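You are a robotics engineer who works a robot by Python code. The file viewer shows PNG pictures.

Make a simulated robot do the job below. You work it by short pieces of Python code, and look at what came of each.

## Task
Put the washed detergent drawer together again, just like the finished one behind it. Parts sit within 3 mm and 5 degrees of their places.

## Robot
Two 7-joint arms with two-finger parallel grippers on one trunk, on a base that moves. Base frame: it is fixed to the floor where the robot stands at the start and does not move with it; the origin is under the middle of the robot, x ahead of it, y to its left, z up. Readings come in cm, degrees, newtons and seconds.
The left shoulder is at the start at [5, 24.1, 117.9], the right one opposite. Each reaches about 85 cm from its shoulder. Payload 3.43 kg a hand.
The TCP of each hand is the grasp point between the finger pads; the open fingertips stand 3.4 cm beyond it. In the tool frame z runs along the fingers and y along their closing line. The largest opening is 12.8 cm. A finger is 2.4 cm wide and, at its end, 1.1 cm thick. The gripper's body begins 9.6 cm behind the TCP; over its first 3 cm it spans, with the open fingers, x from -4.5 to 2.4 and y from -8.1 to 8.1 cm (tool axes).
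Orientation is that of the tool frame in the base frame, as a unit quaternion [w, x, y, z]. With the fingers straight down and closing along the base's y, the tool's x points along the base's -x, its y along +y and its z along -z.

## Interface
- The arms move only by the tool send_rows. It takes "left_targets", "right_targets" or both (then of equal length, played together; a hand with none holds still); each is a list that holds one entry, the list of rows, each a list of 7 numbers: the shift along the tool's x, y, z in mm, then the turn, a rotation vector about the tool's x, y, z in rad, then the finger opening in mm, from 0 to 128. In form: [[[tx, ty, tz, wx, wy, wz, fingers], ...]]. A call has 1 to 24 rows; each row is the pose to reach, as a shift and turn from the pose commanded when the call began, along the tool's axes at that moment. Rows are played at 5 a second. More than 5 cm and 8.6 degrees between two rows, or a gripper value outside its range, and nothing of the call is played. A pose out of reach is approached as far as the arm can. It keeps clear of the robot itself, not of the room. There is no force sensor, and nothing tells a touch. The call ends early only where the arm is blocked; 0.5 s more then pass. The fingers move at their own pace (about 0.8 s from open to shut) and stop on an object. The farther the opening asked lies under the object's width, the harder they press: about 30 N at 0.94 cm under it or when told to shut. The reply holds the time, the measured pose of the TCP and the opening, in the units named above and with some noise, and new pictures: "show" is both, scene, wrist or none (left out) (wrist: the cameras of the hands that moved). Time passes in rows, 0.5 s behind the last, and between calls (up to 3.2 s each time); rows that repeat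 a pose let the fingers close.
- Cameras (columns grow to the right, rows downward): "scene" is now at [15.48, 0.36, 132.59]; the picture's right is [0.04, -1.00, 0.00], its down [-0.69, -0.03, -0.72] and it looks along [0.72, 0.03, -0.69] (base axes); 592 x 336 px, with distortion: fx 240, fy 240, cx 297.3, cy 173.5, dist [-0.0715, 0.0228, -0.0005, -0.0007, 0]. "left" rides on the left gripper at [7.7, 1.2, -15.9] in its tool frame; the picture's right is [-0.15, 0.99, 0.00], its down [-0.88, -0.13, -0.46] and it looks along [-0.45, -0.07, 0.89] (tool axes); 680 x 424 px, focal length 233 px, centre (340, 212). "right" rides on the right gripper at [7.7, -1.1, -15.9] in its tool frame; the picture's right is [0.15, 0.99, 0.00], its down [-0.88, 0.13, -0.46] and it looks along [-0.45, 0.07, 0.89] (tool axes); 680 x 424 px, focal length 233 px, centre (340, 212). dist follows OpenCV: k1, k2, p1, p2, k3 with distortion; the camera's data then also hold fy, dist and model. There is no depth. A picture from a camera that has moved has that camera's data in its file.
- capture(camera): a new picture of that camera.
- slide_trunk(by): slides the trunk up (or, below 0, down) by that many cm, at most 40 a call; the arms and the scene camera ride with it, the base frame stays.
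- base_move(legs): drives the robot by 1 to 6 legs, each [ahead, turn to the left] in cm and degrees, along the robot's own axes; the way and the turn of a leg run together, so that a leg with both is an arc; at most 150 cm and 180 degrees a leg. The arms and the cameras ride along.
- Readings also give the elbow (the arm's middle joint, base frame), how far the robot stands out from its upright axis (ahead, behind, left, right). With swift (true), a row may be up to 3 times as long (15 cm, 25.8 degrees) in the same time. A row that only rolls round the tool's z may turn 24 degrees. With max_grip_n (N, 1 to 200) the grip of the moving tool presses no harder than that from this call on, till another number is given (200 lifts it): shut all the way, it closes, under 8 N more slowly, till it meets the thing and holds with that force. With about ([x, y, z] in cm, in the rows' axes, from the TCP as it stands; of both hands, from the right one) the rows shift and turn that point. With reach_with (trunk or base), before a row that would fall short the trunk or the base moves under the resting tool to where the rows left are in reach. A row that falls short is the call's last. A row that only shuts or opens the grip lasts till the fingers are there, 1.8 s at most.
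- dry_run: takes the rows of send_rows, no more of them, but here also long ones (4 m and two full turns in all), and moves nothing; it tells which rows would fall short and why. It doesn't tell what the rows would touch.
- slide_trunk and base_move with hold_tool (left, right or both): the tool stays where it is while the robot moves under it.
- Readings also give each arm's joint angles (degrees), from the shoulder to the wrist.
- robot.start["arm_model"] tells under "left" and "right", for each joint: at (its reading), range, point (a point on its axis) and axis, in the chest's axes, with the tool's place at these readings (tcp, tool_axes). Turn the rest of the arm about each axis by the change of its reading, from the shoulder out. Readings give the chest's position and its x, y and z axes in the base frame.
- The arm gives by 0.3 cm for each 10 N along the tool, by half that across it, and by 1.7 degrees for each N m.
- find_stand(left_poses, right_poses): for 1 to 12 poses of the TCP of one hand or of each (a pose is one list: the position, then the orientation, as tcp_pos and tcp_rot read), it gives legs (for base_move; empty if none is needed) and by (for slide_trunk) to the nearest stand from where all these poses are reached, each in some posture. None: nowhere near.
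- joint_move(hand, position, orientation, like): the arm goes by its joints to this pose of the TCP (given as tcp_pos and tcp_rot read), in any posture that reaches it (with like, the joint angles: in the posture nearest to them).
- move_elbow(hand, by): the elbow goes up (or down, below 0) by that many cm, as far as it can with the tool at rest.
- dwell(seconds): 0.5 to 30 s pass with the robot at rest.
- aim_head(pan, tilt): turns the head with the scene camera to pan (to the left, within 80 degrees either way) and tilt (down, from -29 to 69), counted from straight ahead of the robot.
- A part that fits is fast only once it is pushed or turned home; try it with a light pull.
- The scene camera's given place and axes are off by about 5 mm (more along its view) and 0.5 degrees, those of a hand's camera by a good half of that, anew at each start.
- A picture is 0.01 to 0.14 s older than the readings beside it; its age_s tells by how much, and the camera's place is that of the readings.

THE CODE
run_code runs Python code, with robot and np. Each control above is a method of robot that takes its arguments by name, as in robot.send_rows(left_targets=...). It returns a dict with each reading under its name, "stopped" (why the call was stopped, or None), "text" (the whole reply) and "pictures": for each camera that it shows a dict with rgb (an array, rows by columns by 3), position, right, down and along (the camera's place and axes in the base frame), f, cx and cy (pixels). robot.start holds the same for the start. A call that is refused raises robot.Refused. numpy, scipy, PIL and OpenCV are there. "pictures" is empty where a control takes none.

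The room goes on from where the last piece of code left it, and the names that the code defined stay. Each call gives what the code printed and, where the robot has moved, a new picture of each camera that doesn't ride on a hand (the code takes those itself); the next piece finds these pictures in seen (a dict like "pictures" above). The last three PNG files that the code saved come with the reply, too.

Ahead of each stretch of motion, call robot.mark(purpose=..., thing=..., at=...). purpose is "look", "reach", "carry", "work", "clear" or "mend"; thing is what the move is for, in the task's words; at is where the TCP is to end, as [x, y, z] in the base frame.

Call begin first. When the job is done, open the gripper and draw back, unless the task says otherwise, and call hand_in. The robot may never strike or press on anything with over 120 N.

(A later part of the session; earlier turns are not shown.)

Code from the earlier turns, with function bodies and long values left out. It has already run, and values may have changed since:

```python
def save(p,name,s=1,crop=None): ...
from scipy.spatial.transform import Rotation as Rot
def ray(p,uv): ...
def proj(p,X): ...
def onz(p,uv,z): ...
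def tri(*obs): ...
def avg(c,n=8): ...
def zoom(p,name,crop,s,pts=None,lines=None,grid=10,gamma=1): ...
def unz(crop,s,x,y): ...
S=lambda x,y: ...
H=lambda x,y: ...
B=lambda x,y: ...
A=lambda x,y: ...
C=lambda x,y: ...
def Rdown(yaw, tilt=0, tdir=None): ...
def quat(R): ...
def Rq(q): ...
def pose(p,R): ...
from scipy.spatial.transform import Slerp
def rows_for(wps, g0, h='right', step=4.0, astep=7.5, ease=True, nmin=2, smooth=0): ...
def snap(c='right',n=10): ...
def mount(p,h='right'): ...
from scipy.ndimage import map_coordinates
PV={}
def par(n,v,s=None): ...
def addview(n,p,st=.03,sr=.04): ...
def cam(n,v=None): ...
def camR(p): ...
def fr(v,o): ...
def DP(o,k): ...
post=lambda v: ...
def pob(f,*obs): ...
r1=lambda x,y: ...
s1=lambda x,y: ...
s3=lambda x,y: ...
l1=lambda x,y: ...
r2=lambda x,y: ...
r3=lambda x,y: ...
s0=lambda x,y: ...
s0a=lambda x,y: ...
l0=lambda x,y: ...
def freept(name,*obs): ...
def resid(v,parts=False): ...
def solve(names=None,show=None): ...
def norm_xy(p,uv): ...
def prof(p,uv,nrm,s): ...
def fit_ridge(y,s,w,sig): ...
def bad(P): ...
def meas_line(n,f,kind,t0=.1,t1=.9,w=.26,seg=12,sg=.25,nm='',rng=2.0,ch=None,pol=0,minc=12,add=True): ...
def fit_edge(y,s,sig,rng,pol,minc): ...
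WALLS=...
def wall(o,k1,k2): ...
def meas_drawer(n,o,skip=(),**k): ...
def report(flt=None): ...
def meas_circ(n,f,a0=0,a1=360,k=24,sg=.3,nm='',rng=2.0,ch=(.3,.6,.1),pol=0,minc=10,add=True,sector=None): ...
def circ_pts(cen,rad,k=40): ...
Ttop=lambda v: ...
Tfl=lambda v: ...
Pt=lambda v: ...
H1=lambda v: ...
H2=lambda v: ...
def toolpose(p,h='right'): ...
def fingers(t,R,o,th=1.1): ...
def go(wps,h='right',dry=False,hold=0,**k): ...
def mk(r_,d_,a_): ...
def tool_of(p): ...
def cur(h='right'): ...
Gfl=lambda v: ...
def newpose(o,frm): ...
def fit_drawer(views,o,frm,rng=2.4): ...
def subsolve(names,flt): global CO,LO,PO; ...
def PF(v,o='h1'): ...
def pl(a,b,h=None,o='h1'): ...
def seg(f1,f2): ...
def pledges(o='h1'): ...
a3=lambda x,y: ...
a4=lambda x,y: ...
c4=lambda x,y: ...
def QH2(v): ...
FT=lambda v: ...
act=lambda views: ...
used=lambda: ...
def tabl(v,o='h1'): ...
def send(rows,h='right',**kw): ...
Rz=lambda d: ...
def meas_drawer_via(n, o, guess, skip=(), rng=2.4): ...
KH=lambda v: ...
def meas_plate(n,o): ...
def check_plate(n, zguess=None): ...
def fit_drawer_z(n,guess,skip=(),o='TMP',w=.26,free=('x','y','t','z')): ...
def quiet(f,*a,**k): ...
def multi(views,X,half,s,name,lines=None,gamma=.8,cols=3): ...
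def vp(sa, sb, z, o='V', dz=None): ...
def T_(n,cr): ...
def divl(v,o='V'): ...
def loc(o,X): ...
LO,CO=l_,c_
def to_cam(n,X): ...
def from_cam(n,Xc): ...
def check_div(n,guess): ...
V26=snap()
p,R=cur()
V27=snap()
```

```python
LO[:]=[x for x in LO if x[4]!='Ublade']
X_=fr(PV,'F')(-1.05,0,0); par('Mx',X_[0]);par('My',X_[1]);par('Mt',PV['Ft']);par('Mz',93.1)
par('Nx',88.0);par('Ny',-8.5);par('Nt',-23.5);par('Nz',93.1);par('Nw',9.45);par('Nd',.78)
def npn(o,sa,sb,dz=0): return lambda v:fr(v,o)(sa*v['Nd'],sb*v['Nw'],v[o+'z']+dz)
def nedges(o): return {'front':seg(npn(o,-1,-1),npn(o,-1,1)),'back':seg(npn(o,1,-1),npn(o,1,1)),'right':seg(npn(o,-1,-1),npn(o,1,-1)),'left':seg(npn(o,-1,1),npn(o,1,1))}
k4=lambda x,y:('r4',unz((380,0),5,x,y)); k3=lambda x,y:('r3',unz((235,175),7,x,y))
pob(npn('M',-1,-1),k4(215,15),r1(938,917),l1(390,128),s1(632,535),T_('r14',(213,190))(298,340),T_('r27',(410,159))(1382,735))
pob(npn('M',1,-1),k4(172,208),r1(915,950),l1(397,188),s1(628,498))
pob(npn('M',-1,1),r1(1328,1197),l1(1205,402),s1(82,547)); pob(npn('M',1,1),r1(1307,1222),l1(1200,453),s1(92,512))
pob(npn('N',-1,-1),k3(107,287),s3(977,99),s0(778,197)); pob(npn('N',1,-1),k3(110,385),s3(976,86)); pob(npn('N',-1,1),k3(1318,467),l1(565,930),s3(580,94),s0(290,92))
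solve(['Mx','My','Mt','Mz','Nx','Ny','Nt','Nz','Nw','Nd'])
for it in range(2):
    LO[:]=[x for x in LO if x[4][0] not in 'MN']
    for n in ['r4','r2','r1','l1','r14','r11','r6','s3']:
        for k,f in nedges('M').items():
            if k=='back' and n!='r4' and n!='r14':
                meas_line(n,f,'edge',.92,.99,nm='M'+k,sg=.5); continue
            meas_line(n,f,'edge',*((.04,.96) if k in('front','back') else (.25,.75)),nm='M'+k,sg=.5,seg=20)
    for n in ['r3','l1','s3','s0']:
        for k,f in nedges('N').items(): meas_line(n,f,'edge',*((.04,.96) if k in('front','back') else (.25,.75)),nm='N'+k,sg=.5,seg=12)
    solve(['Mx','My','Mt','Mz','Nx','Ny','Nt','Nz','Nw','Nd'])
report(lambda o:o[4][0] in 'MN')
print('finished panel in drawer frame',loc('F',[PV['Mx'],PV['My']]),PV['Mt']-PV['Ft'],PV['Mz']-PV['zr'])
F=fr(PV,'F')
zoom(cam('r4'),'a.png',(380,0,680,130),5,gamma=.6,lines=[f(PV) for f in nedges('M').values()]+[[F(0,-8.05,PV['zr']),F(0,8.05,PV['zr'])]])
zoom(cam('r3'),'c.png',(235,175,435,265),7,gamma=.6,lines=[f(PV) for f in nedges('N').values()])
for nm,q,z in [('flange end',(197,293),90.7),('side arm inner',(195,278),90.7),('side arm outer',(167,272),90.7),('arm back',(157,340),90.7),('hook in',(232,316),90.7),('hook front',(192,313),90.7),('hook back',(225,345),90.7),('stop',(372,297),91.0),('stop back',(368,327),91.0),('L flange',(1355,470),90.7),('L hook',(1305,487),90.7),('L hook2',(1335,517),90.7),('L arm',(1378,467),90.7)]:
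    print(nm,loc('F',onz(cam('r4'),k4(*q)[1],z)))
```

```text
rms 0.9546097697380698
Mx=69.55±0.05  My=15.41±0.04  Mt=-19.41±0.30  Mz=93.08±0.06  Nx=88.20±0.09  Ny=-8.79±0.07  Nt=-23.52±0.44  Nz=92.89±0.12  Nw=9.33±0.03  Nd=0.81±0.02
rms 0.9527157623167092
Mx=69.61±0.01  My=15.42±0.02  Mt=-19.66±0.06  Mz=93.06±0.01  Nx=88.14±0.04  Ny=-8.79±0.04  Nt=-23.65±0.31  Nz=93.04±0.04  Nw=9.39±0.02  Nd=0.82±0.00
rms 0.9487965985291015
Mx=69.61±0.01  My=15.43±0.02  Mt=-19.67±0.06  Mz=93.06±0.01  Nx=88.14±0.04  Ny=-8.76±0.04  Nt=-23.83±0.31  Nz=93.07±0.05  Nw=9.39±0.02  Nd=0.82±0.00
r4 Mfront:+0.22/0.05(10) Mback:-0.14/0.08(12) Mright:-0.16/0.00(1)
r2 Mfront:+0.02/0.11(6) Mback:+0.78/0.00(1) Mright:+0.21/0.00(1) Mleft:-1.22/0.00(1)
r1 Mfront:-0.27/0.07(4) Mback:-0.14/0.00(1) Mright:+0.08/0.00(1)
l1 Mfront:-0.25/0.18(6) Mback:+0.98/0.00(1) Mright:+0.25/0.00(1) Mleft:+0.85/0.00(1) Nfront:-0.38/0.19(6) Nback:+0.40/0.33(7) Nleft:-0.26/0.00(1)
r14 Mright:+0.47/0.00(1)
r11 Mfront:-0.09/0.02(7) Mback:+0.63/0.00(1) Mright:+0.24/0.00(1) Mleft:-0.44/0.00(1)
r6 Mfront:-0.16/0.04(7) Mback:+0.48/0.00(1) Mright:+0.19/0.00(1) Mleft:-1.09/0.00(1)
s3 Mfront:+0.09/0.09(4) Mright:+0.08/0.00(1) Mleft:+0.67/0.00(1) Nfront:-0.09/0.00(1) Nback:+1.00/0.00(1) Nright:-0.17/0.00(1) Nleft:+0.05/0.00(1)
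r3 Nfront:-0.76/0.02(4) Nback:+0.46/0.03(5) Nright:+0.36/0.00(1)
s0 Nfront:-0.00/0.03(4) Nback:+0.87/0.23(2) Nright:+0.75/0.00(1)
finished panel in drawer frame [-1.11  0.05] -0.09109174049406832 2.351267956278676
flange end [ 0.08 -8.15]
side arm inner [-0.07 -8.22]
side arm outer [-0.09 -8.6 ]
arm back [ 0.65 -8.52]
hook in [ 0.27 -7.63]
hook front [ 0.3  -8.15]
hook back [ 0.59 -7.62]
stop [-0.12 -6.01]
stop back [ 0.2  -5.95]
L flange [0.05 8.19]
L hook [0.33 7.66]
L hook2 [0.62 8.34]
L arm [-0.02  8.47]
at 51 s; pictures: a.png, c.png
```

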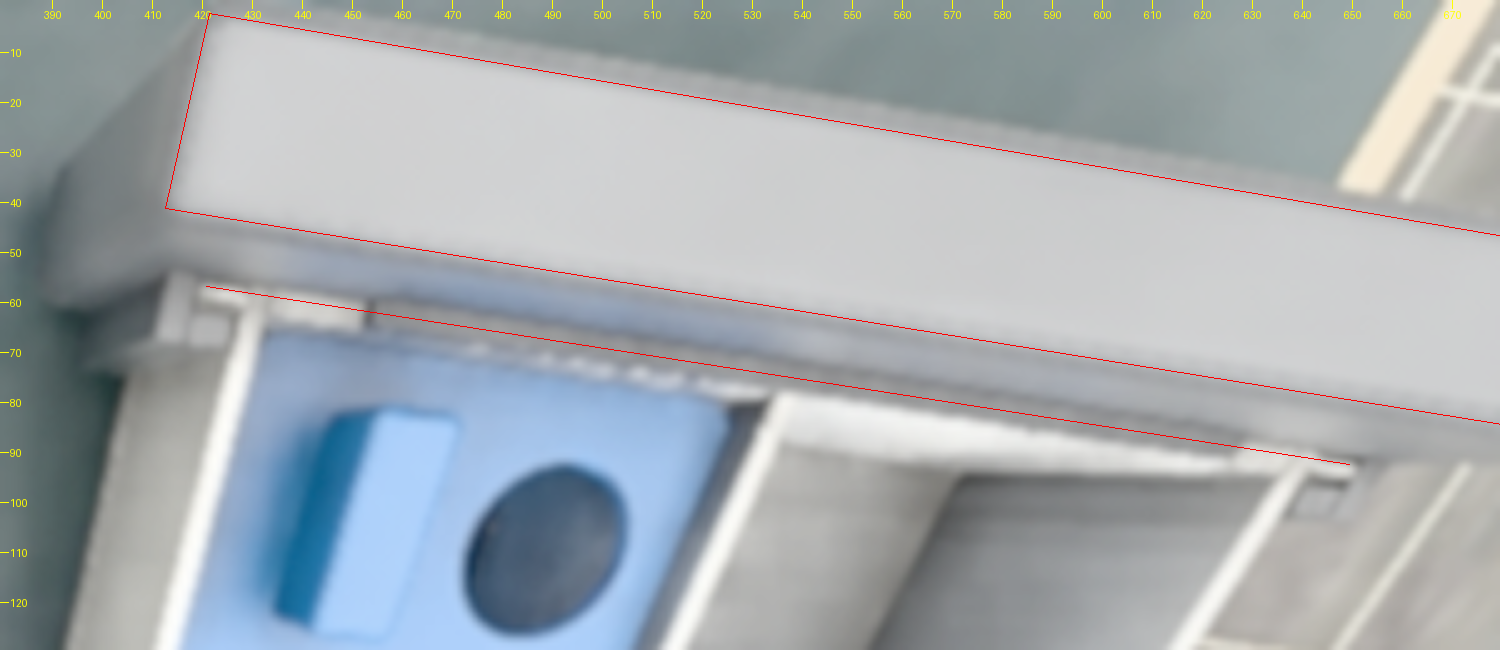

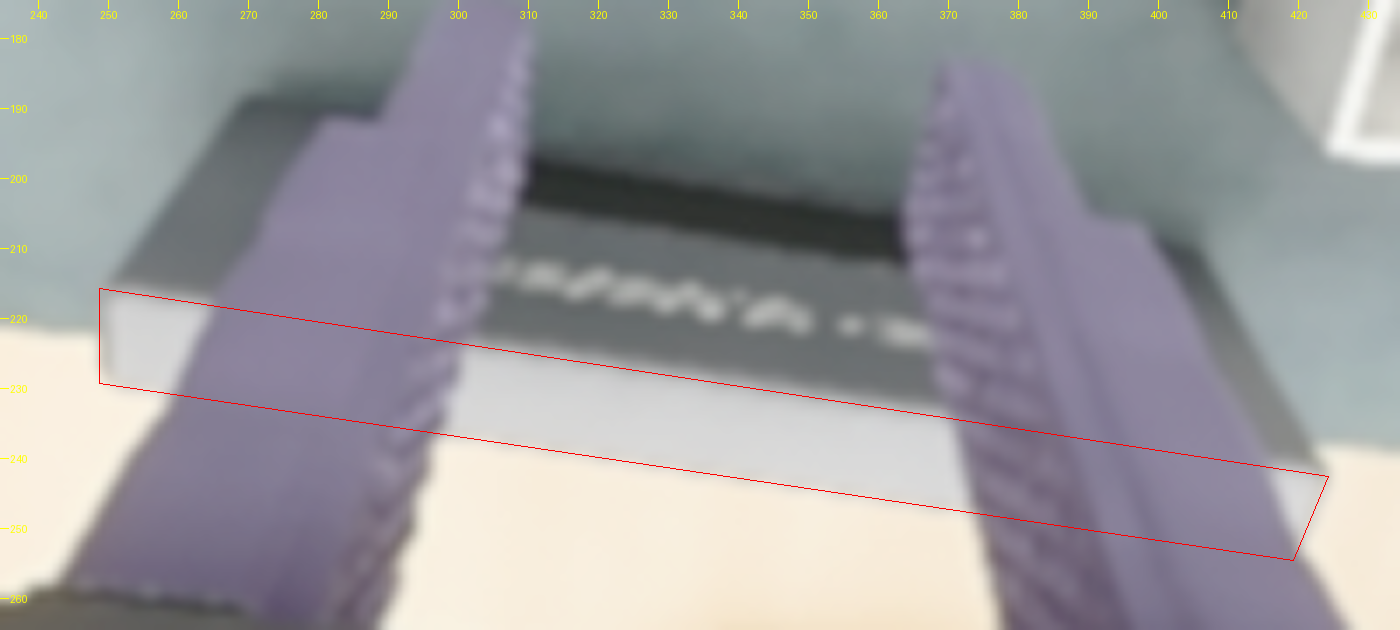

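```python
RN=Rdown(PV['Nt']-90); gN=np.array([PV['Nx'],PV['Ny'],PV['Nz']-1.6+3.4])
p,R=cur()
X_=fr(PV,'E21')(-1.11,0,101)
go([(p+[0,0,4],R,26),(gN+[0,0,2.4],RN,40),(gN,RN,40),(gN+[-2,0,8],RN,40),(X_,Rdown(-200.6),40),(X_-[0,0,6],Rdown(-200.6),40)],dry=True,step=6,astep=15)
robot.mark(purpose='clear',thing='divider',at=[p[0],p[1],97.8])
rows=rows_for([(p+[0,0,.75],R,0)],0,nmin=2,ease=False); rows+=[rows[-1][:6]+[26]]
send(rows)
p,R=cur()
go([(p+[0,0,3.6],R,26)],step=2)
V28=snap(); addview('r28',V28)
zoom(cam('r28'),'a.png',(200,30,440,240),5)
```

```text
17 every row is in reach
t 51.6 rows 3 stopped None tcp [63.86 -3.63 93.78] open 2.6 j [95.3, 68.6, -95.9, 122.7, -88.9, 88.3, -94.2] chest z 117.47
t 52.6 rows 3 stopped None tcp [63.95 -3.65 97.58] err [ 0.08 -0.03  0.2 ] rot err [0.   0.03 0.03] open 2.6 j [98.8, 68.4, -92.5, 122.3, -84.3, 93.3, -94.2] chest z 117.49 mount [  7.65  -1.2  -15.88]
at 53 s; pictures: scene, a.png
```

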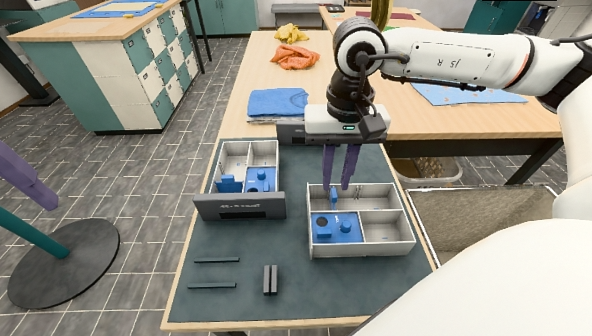

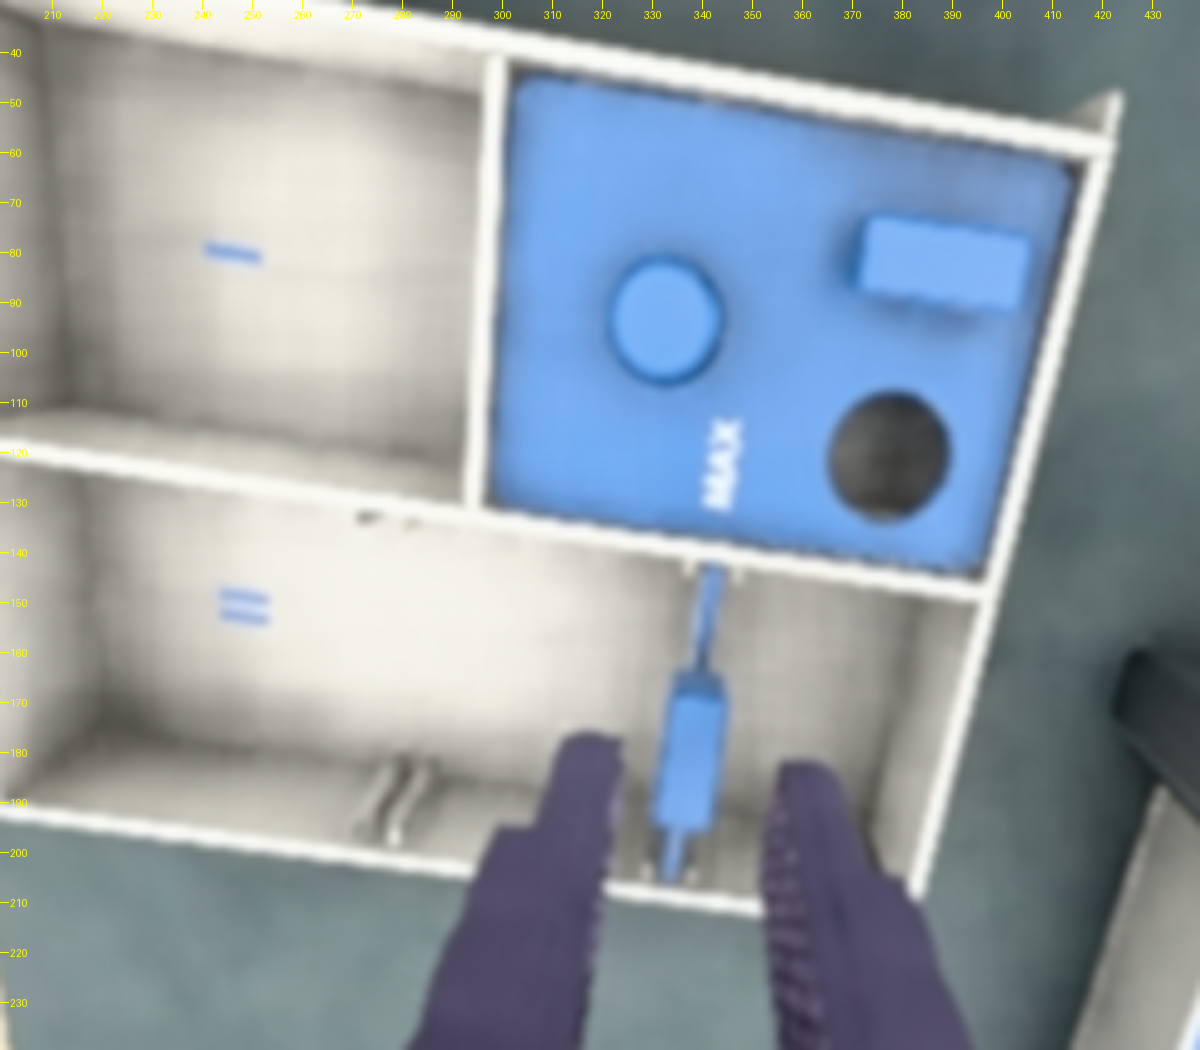

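```python
robot.mark(purpose='reach',thing='front panel',at=list(gN))
go([(gN+[-1.5,.3,4.0],Rz(4)@RN,40),(gN+[0,0,2.4],RN,40)],step=3,astep=8,smooth=.5)
V29=snap(); addview('r29',V29)
zoom(cam('r29'),'a.png',(260,40,420,280),5,gamma=.7,lines=[f(PV) for f in nedges('N').values()])
zoom(cam('r29'),'b.png',(0,0,680,290),2,grid=20)
```

```text
t 55.8 rows 13 stopped None tcp [88.23 -8.7  97.07] err [ 0.09  0.06 -0.2 ] rot err [-0.14 -0.29 -0.15] open 4.0 j [95.2, 39.6, -94.0, 50.1, -86.8, 91.9, -44.4] chest z 117.55 mount [  7.65  -1.2  -15.88]
at 56 s; pictures: scene, a.png, b.png
```

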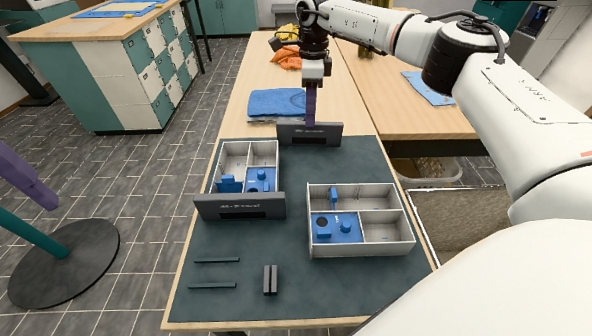

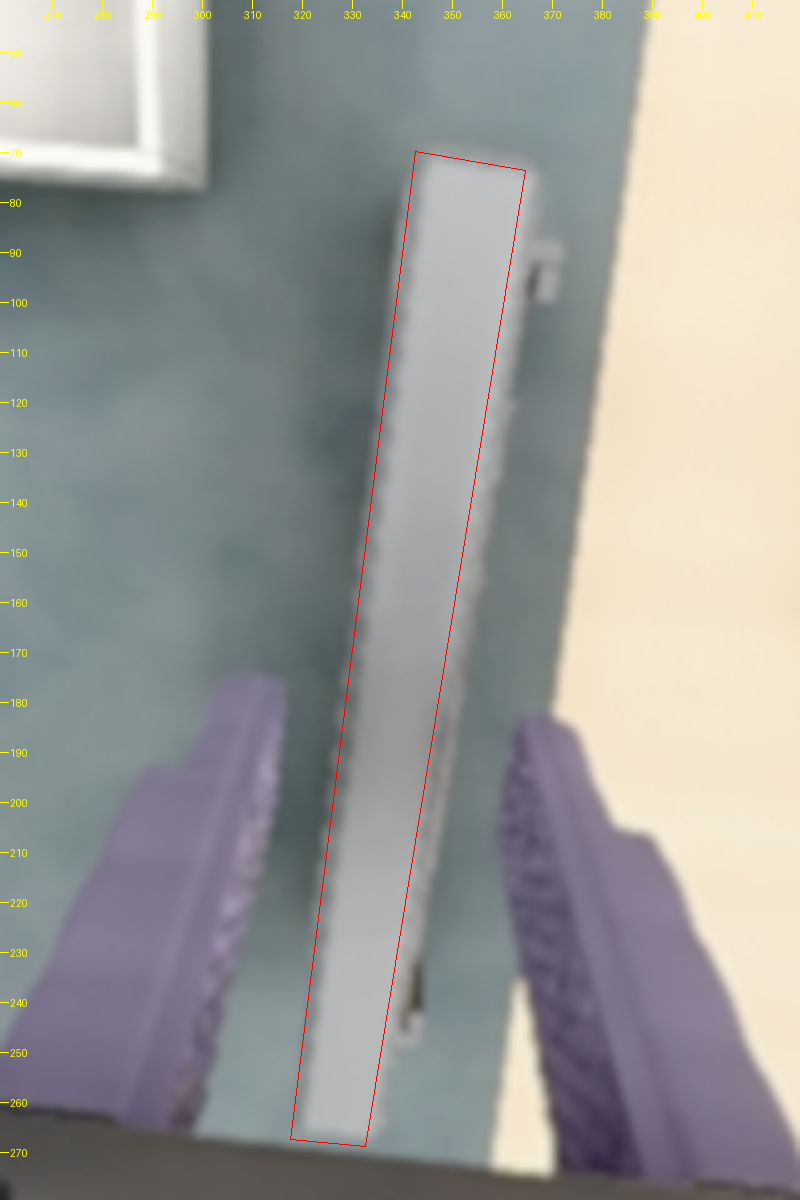

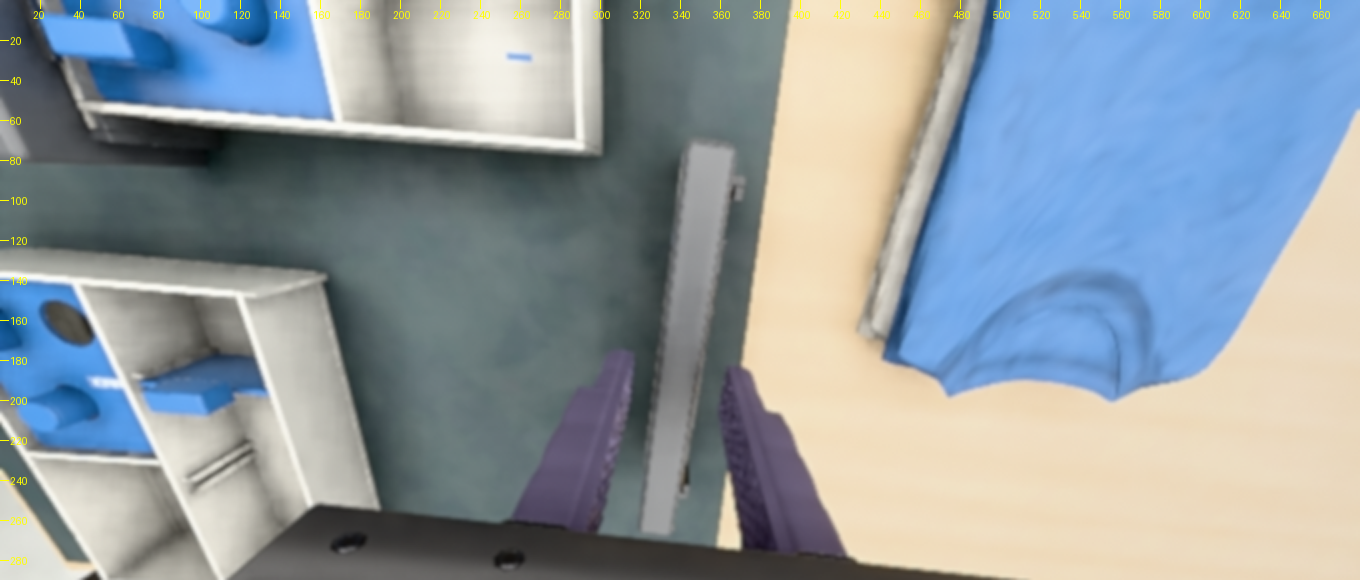

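```python
c=cam('r29')
for t in (.9,.6,.15):
    a,b=nedges('N')['front'](PV); a2,b2=nedges('N')['back'](PV); X_=(a+(b-a)*t+a2+(b2-a2)*t)/2; d=fr(PV,'N')(1,0,0)-fr(PV,'N')(0,0,0)
    s=np.arange(-1.5,1.51,.1); uv=proj(c,X_+s[:,None]*d); print(t,map_coordinates(c['f32'][...,0],[uv[:,1],uv[:,0]],order=1).round().astype(int))
s=np.arange(8.8,10.1,.1)
for sg in (1,-1):
    uv=proj(c,[fr(PV,'N')(0,sg*x,PV['Nz']) for x in s]); print(sg,map_coordinates(c['f32'][...,0],[uv[:,1],uv[:,0]],order=1).round().astype(int))
zoom(c,'a.png',(10,20,130,100),11,gamma=.55)
zoom(c,'b.png',(330,60,390,130),14,gamma=.8)
zoom(c,'c.png',(305,215,365,280),14,gamma=.8)
```

```text
0.9 [ 59  58  56  56  57  68  96 113 129 150 159 162 162 161 161 161 161 162 162 162 163 164 165 166 157 139 112  83  72  73  76]
0.6 [ 54  53  53  53  53  57  69  82  96 112 121 125 125 126 128 129 129 129 129 128 127 128 129 129 124 115 102  90  81  76  74]
0.15 [106 107 107 107 108 107 103 103 115 135 150 157 159 160 161 161 162 162 162 162 162 162 161 156 145 135 130 128 125 121 117]
1 [169 170 170 170 170 160 141 123 109 101 102 105 107]
-1 [160 155 146 134 122 113 104  92  75  61  51  51  52]
at 56 s; pictures: a.png, b.png, c.png
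```

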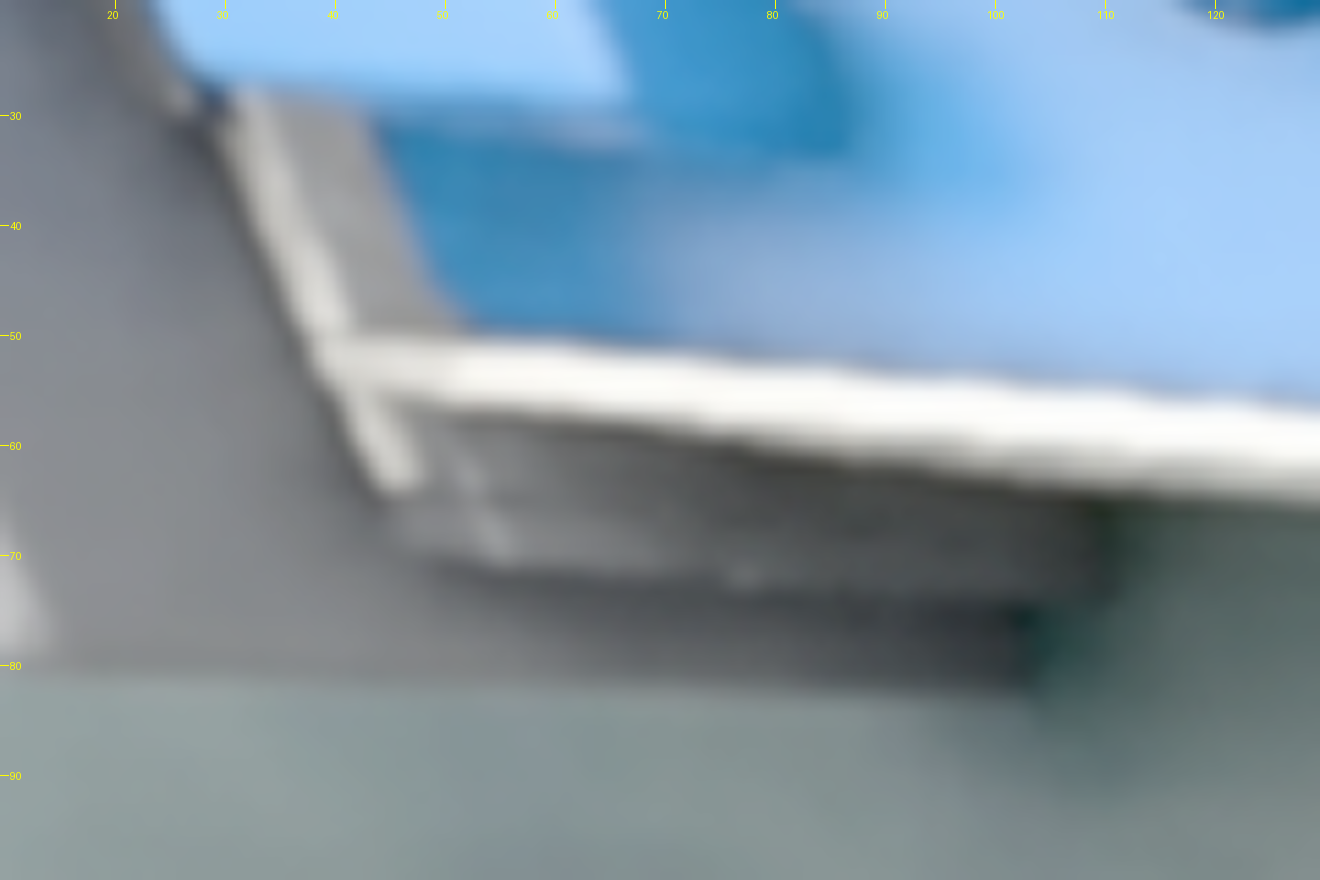

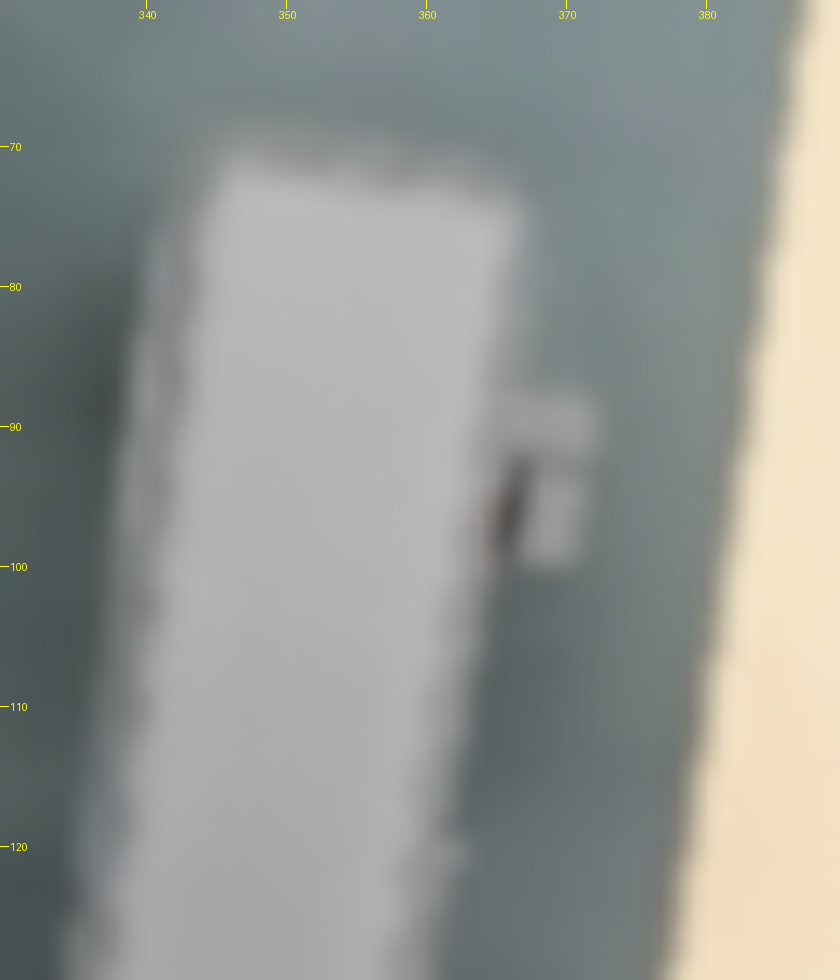

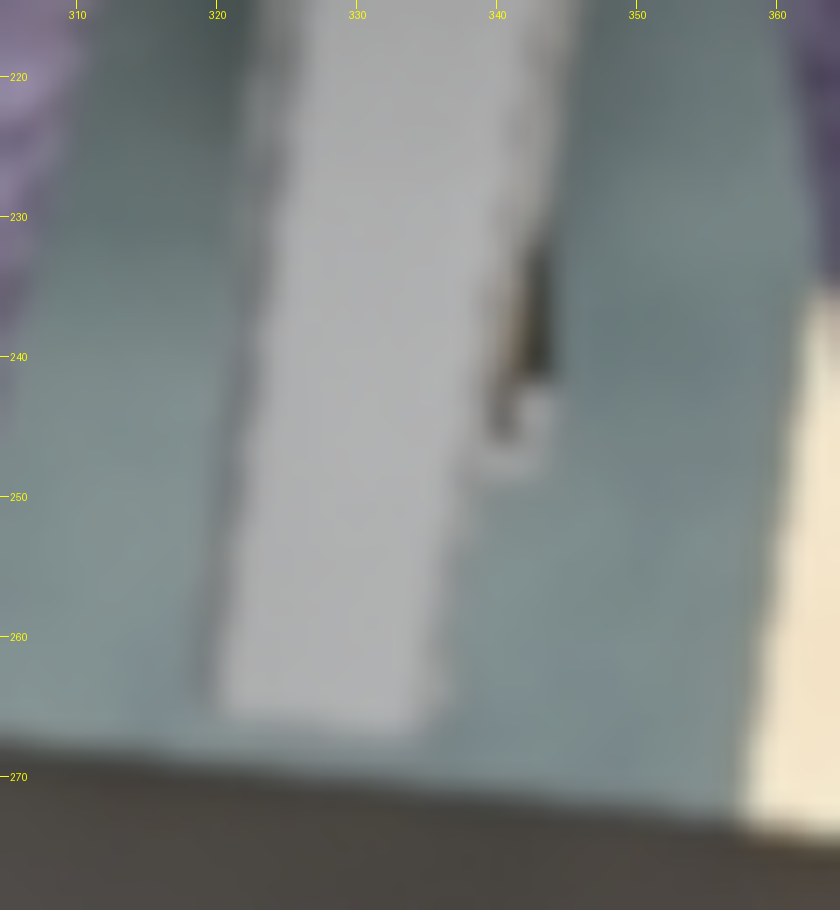

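```python
p,R=cur()
Rh=Slerp([0,1],Rot.from_matrix([R,RN]))(.5).as_matrix()
rows=rows_for([([88.24,-8.72,94.8],Rh,32)],40,step=1.0)
rows+=[rows[-1][:6]+[0]]*2
send(rows)
V30=snap(); addview('r30',V30)
zoom(cam('r30'),'a.png',(280,40,400,280),5,gamma=.7,lines=[f(PV) for f in nedges('N').values()])
zoom(cam('r30'),'b.png',(330,50,390,120),14,gamma=.8)
zoom(cam('r30'),'c.png',(305,215,365,280),14,gamma=.8)
```

```text
t 57.9 rows 6 stopped None tcp [88.19 -8.81 94.98] open 1.95 j [92.9, 39.5, -94.0, 49.6, -86.8, 89.9, -44.9] chest z 117.55
at 58 s; pictures: scene, a.png, b.png, c.png
```

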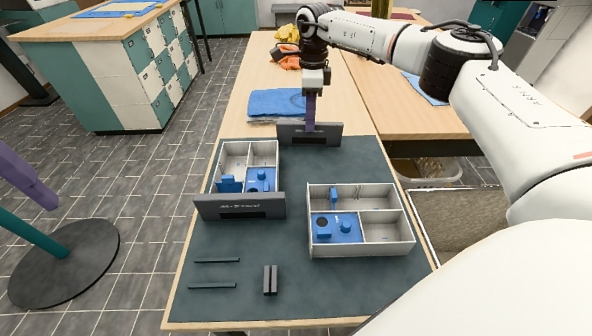

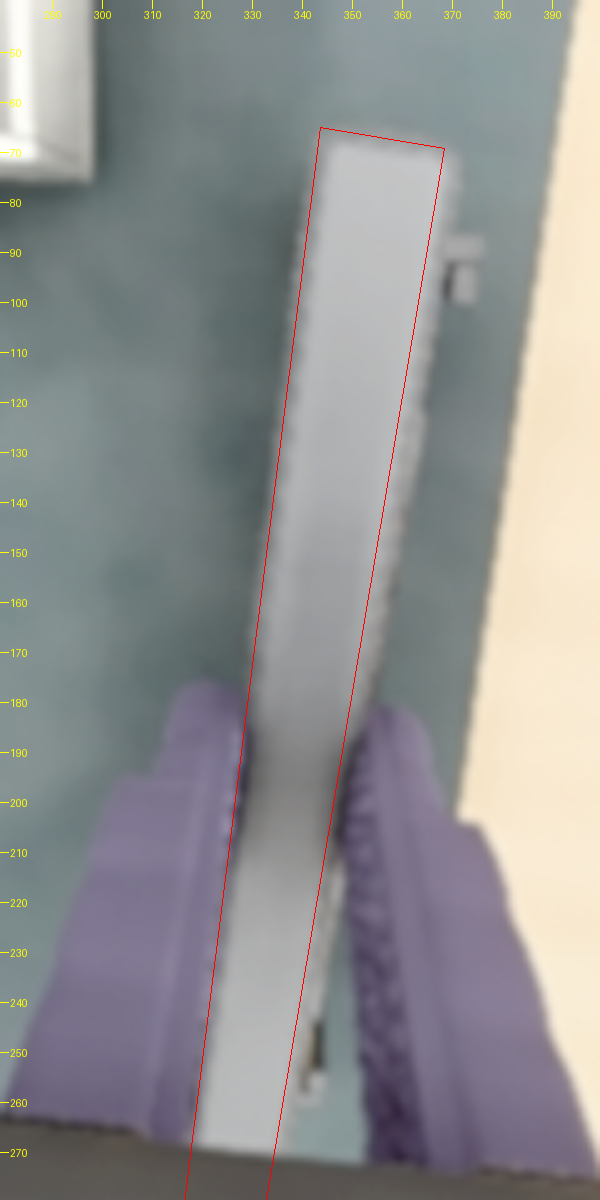

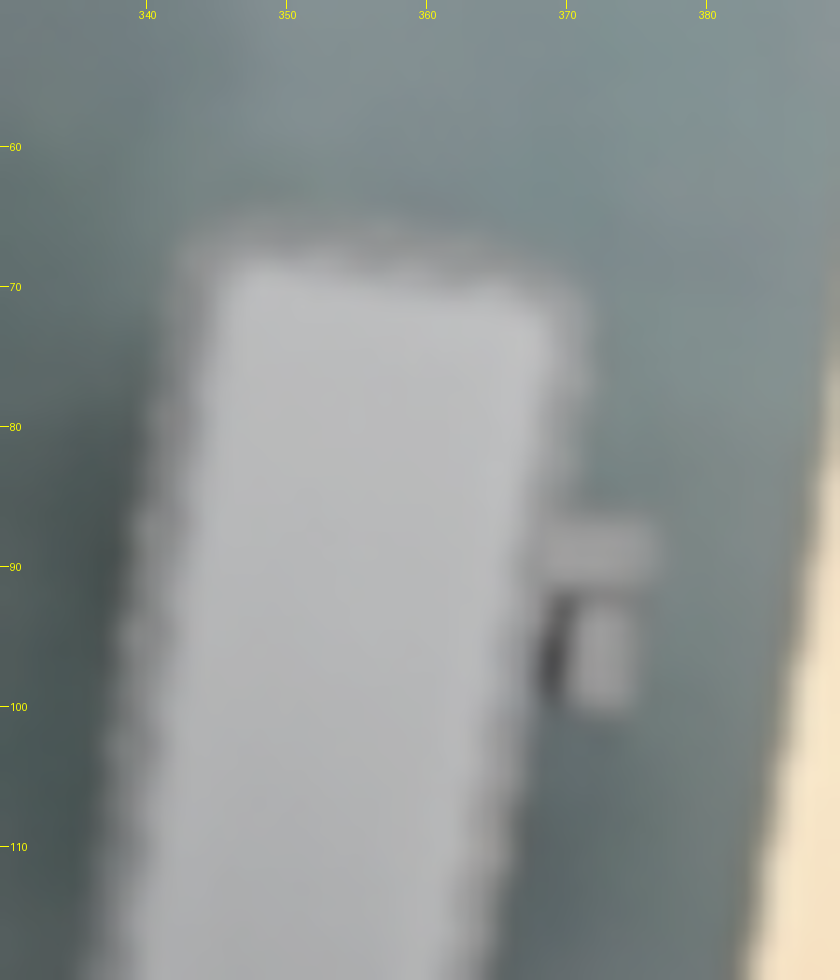

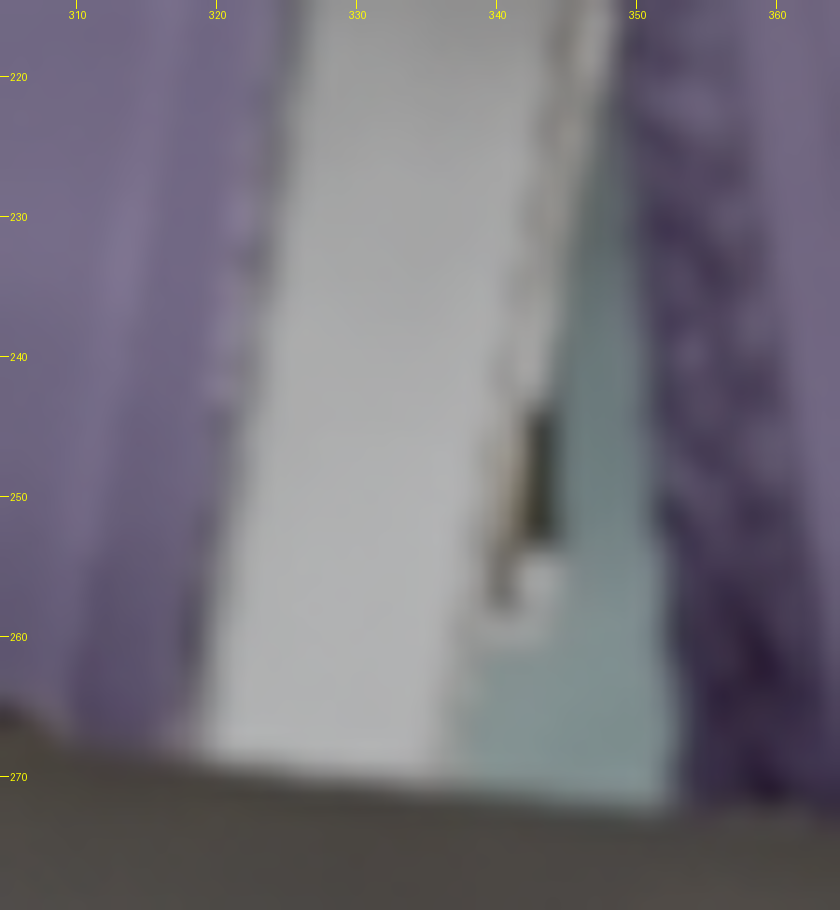

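```python
c=cam('r30')
def prof1(c,P0_,d,s,ch=0,wd=None):
    ys=[]
    for w in ([0] if wd is None else np.linspace(-1,1,7)):
        uv=proj(c,P0_+(0 if wd is None else w*wd)+s[:,None]*d); ys.append(map_coordinates(c['f32'][...,ch],[uv[:,1],uv[:,0]],order=1))
    return np.mean(ys,0)
FN=fr(PV,'N'); da=FN(1,0,0)-FN(0,0,0); db=FN(0,1,0)-FN(0,0,0)
s=np.arange(-1.3,1.31,.1)
print(s)
for b in (8.9,6.8,4,2,-3,-6,-8.3): print(b,prof1(c,FN(0,b,PV['Nz']),da,s,wd=db*.25).round().astype(int))
s2=np.arange(8.8,9.9,.05); print(s2); print(prof1(c,FN(0,0,PV['Nz']),db,s2,wd=da*.4).round().astype(int))
hz=PV['Nz']-2.35
for nm,cr,q in [('arm outer',(330,50),(600,517)),('arm inner',(330,50),(600,594)),('arm back',(330,50),(662,555)),('lip front',(330,50),(574,650)),('lip back',(330,50),(640,655)),('lip end',(330,50),(600,713)),
   ('f lip end',(305,215),(540,548)),('f arm outer',(305,215),(520,648)),('f lip front',(305,215),(517,580)),('f lip back',(305,215),(560,585)),('f arm inner',(305,215),(502,612))]:
    print(nm,loc('N',onz(c,unz(cr,14,*q),hz)))
# finished drawer, same features
c4_=cam('r4'); FF=fr(PV,'F'); fa=FF(1,0,0)-FF(0,0,0); fb=FF(0,1,0)-FF(0,0,0)
s=np.arange(-.4,.9,.05); print(s); print(prof1(c4_,FF(0,-7.9,PV['zr']),fa,s,wd=fb*.1).round().astype(int)); print(prof1(c4_,FF(0,7.9,PV['zr']),fa,s,wd=fb*.1).round().astype(int))
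s=np.arange(7.2,8.9,.05); print(s); 
for a_ in (0.04,.45): print(prof1(c4_,FF(a_,0,PV['zr']),-fb,s,wd=fa*.05).round().astype(int))
s=np.arange(-2.4,0.3,.1); print(s); print(prof1(c4_,FF(0,-3,PV['Mz']),fa,s,wd=fb).round().astype(int))
```

```text
[-1.3 -1.2 -1.1 -1.  -0.9 -0.8 -0.7 -0.6 -0.5 -0.4 -0.3 -0.2 -0.1  0.   0.1  0.2  0.3  0.4  0.5  0.6  0.7  0.8  0.9  1.   1.1  1.2  1.3]
8.9 [ 77  78  78  82  99 116 141 163 172 173 173 173 173 173 173 173 174 174 174 175 176 175 160 140 122 106 103]
6.8 [ 56  55  54  60  82 105 129 152 160 160 159 159 159 159 159 160 160 161 162 163 166 166 153 136 109  78  71]
4 [ 61  59  57  62  80 101 120 137 143 140 136 133 132 132 132 133 133 134 135 140 146 149 143 131 114  94  86]
2 [ 53  53  53  55  65  79  94 112 120 120 120 120 120 120 119 119 118 117 118 120 124 125 120 107  88  73  72]
-3 [ 93  94  96 101 102  99 108 128 141 145 146 147 147 148 147 147 146 147 148 149 149 144 133 126 120 100  80]
-6 [ 80  82  83  83  84 100 124 146 157 160 160 161 161 161 162 162 162 162 162 163 162 157 145 129 106 102 119]
-8.3 [54 54 54 54 55 55 56 56 56 56 56 56 56 56 56 55 55 55 55 55 56 56 56 56 56 56 56]
[8.8  8.85 8.9  8.95 9.   9.05 9.1  9.15 9.2  9.25 9.3  9.35 9.4  9.45 9.5  9.55 9.6  9.65 9.7  9.75 9.8  9.85]
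[172 173 173 173 174 175 175 174 169 159 147 136 128 122 115 109 105 105 105 106 107 108]
arm outer [1.57 8.54]
arm inner [1.64 8.17]
arm back [1.94 8.4 ]
lip front [1.56 7.88]
lip back [1.92 7.9 ]
lip end [1.76 7.59]
f lip end [ 1.67 -7.48]
f arm outer [ 1.66 -8.47]
f lip front [ 1.54 -7.81]
f lip back [ 1.88 -7.81]
f arm inner [ 1.47 -8.14]
[-0.4  -0.35 -0.3  -0.25 -0.2  -0.15 -0.1  -0.05 -0.    0.05  0.1   0.15  0.2   0.25  0.3   0.35  0.4   0.45  0.5   0.55  0.6   0.65  0.7   0.75
  0.8   0.85]
[114 111 106  99  90  82  82 107 149 174 161 128 106 106 119 133 140 142 143 141 132 113 100  96  96  97]
[136 136 136 135 133 122 106 113 154 193 191 156 112  88 103 129 141 144 143 142 138 134 134 141 148 150]
[7.2  7.25 7.3  7.35 7.4  7.45 7.5  7.55 7.6  7.65 7.7  7.75 7.8  7.85 7.9  7.95 8.   8.05 8.1  8.15 8.2  8.25 8.3  8.35 8.4  8.45 8.5  8.55 8.6
 8.65 8.7  8.75 8.8  8.85]
[143 144 151 155 155 156 160 169 175 177 177 178 177 172 163 155 149 140 125 107 101 103 106 107 107 105  96  78  57  44  40  41  45  48]
[131 168 195 207 206 189 155 125 116 128 138 141 142 142 142 142 142 140 133 126 125 132 137 140 140 136 124 101  74  52  44  42  41  40]
[-2.4 -2.3 -2.2 -2.1 -2.  -1.9 -1.8 -1.7 -1.6 -1.5 -1.4 -1.3 -1.2 -1.1 -1.  -0.9 -0.8 -0.7 -0.6 -0.5 -0.4 -0.3 -0.2 -0.1  0.   0.1  0.2]
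[ 82  82  84 120 130 163 178 178 179 179 179 179 179 179 179 179 179 180 182 181 172 145 115 113 104  91  89]
at 58 s; pictures: none, as the robot has not moved
```

```python
p30,R30=tool_of(V30)
Pn=lambda a,b,z:FN(.10+a,-.02+b,z)
PANC=to_cam('r30',[Pn(0,9.5,85.3),Pn(0,-9.5,85.3),Pn(0,-9.5,93.0),Pn(0,9.5,93.0)])
res,_=quiet(fit_drawer_z,'r28',[62.15,2.7,-110.6],free=()); print(res)
for k,x in zip('xyt',res): par('E28'+k,x)
# flange against the front wall's centre line
c=cam('r28'); FE=fr(PV,'E28'); ea=FE(1,0,0)-FE(0,0,0); eb=FE(0,1,0)-FE(0,0,0); s=np.arange(-.4,.41,.05)
for b in (-7.85,-6.5,-3): print(b,prof1(c,FE(0,b,PV['zr']),ea,s,wd=eb*.1).round().astype(int))
s=np.arange(7.7,8.5,.05); print(prof1(c,FE(0.03,0,PV['zr']),-eb,s).round().astype(int))
dth=PV['E28t']-PV['Nt']; RQ=Rz(dth)@R30
tg=FE(-1.21,0,91.9)-Rz(dth)@(Pn(0,0,85.3)-p30); print(dth,tg)
wps=[(p30+[0,0,5],R30,0),(p30+[-2.5,1,9],Rz(-4)@R30,0),(tg+[1,-.4,2.4],Rz(dth+3)@R30,0),(tg+[0,0,1.2],RQ,0),(tg,RQ,0)]
go(wps,dry=True,step=2.8,astep=7,smooth=.5)
```

```text
[62.2303983105332, 2.669078335548452, -110.73049160484419, 90.70914406471998]
-7.85 [103 103 104 108 123 148 179 205 218 214 200 183 170 162 157 152 145]
-6.5 [101 104 112 133 164 197 224 240 245 240 225 196 158 120  92  84  87]
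-3 [ 96 100 109 127 156 186 215 232 241 236 222 193 159 127 101  93  93]
[212 211 214 220 223 219 211 197 172 145 119 107 104 104 104 104]
-86.90370364052184 [ 62.66   3.83 101.58]
17 every row is in reach
at 58 s; pictures: scene
```

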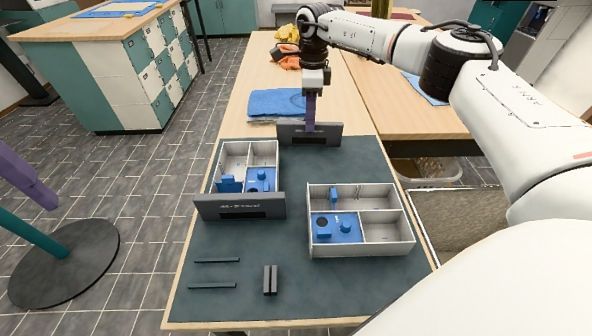

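```python
robot.mark(purpose='carry',thing='front panel',at=[tg[0],tg[1],95.0])
go(wps,step=2.8,astep=7,smooth=.5)
V31=snap(); addview('r31',V31); S31=snap('scene'); addview('s31',S31)
Xs=from_cam('r31',PANC)
zoom(cam('r31'),'a.png',(260,30,560,280),5,gamma=.8,lines=[wall('E28',*w)(PV) for w in WALLS])
zoom(cam('s31'),'b.png',(260,130,400,280),7,gamma=.7,lines=[list(Xs)+[Xs[0]]])
zoom(cam('r31'),'c.png',(330,50,390,120),14,gamma=.8)
```

```text
t 61.8 rows 17 stopped None tcp [ 62.57   3.61 101.57] err [-0.09 -0.22 -0.01] rot err [0.06 0.13 0.37] open 1.95 j [107.1, 55.3, -94.5, 121.6, -76.6, 93.0, 97.9] chest z 117.61 mount [  7.65  -1.2  -15.88]
at 62 s; pictures: scene, a.png, b.png, c.png
```

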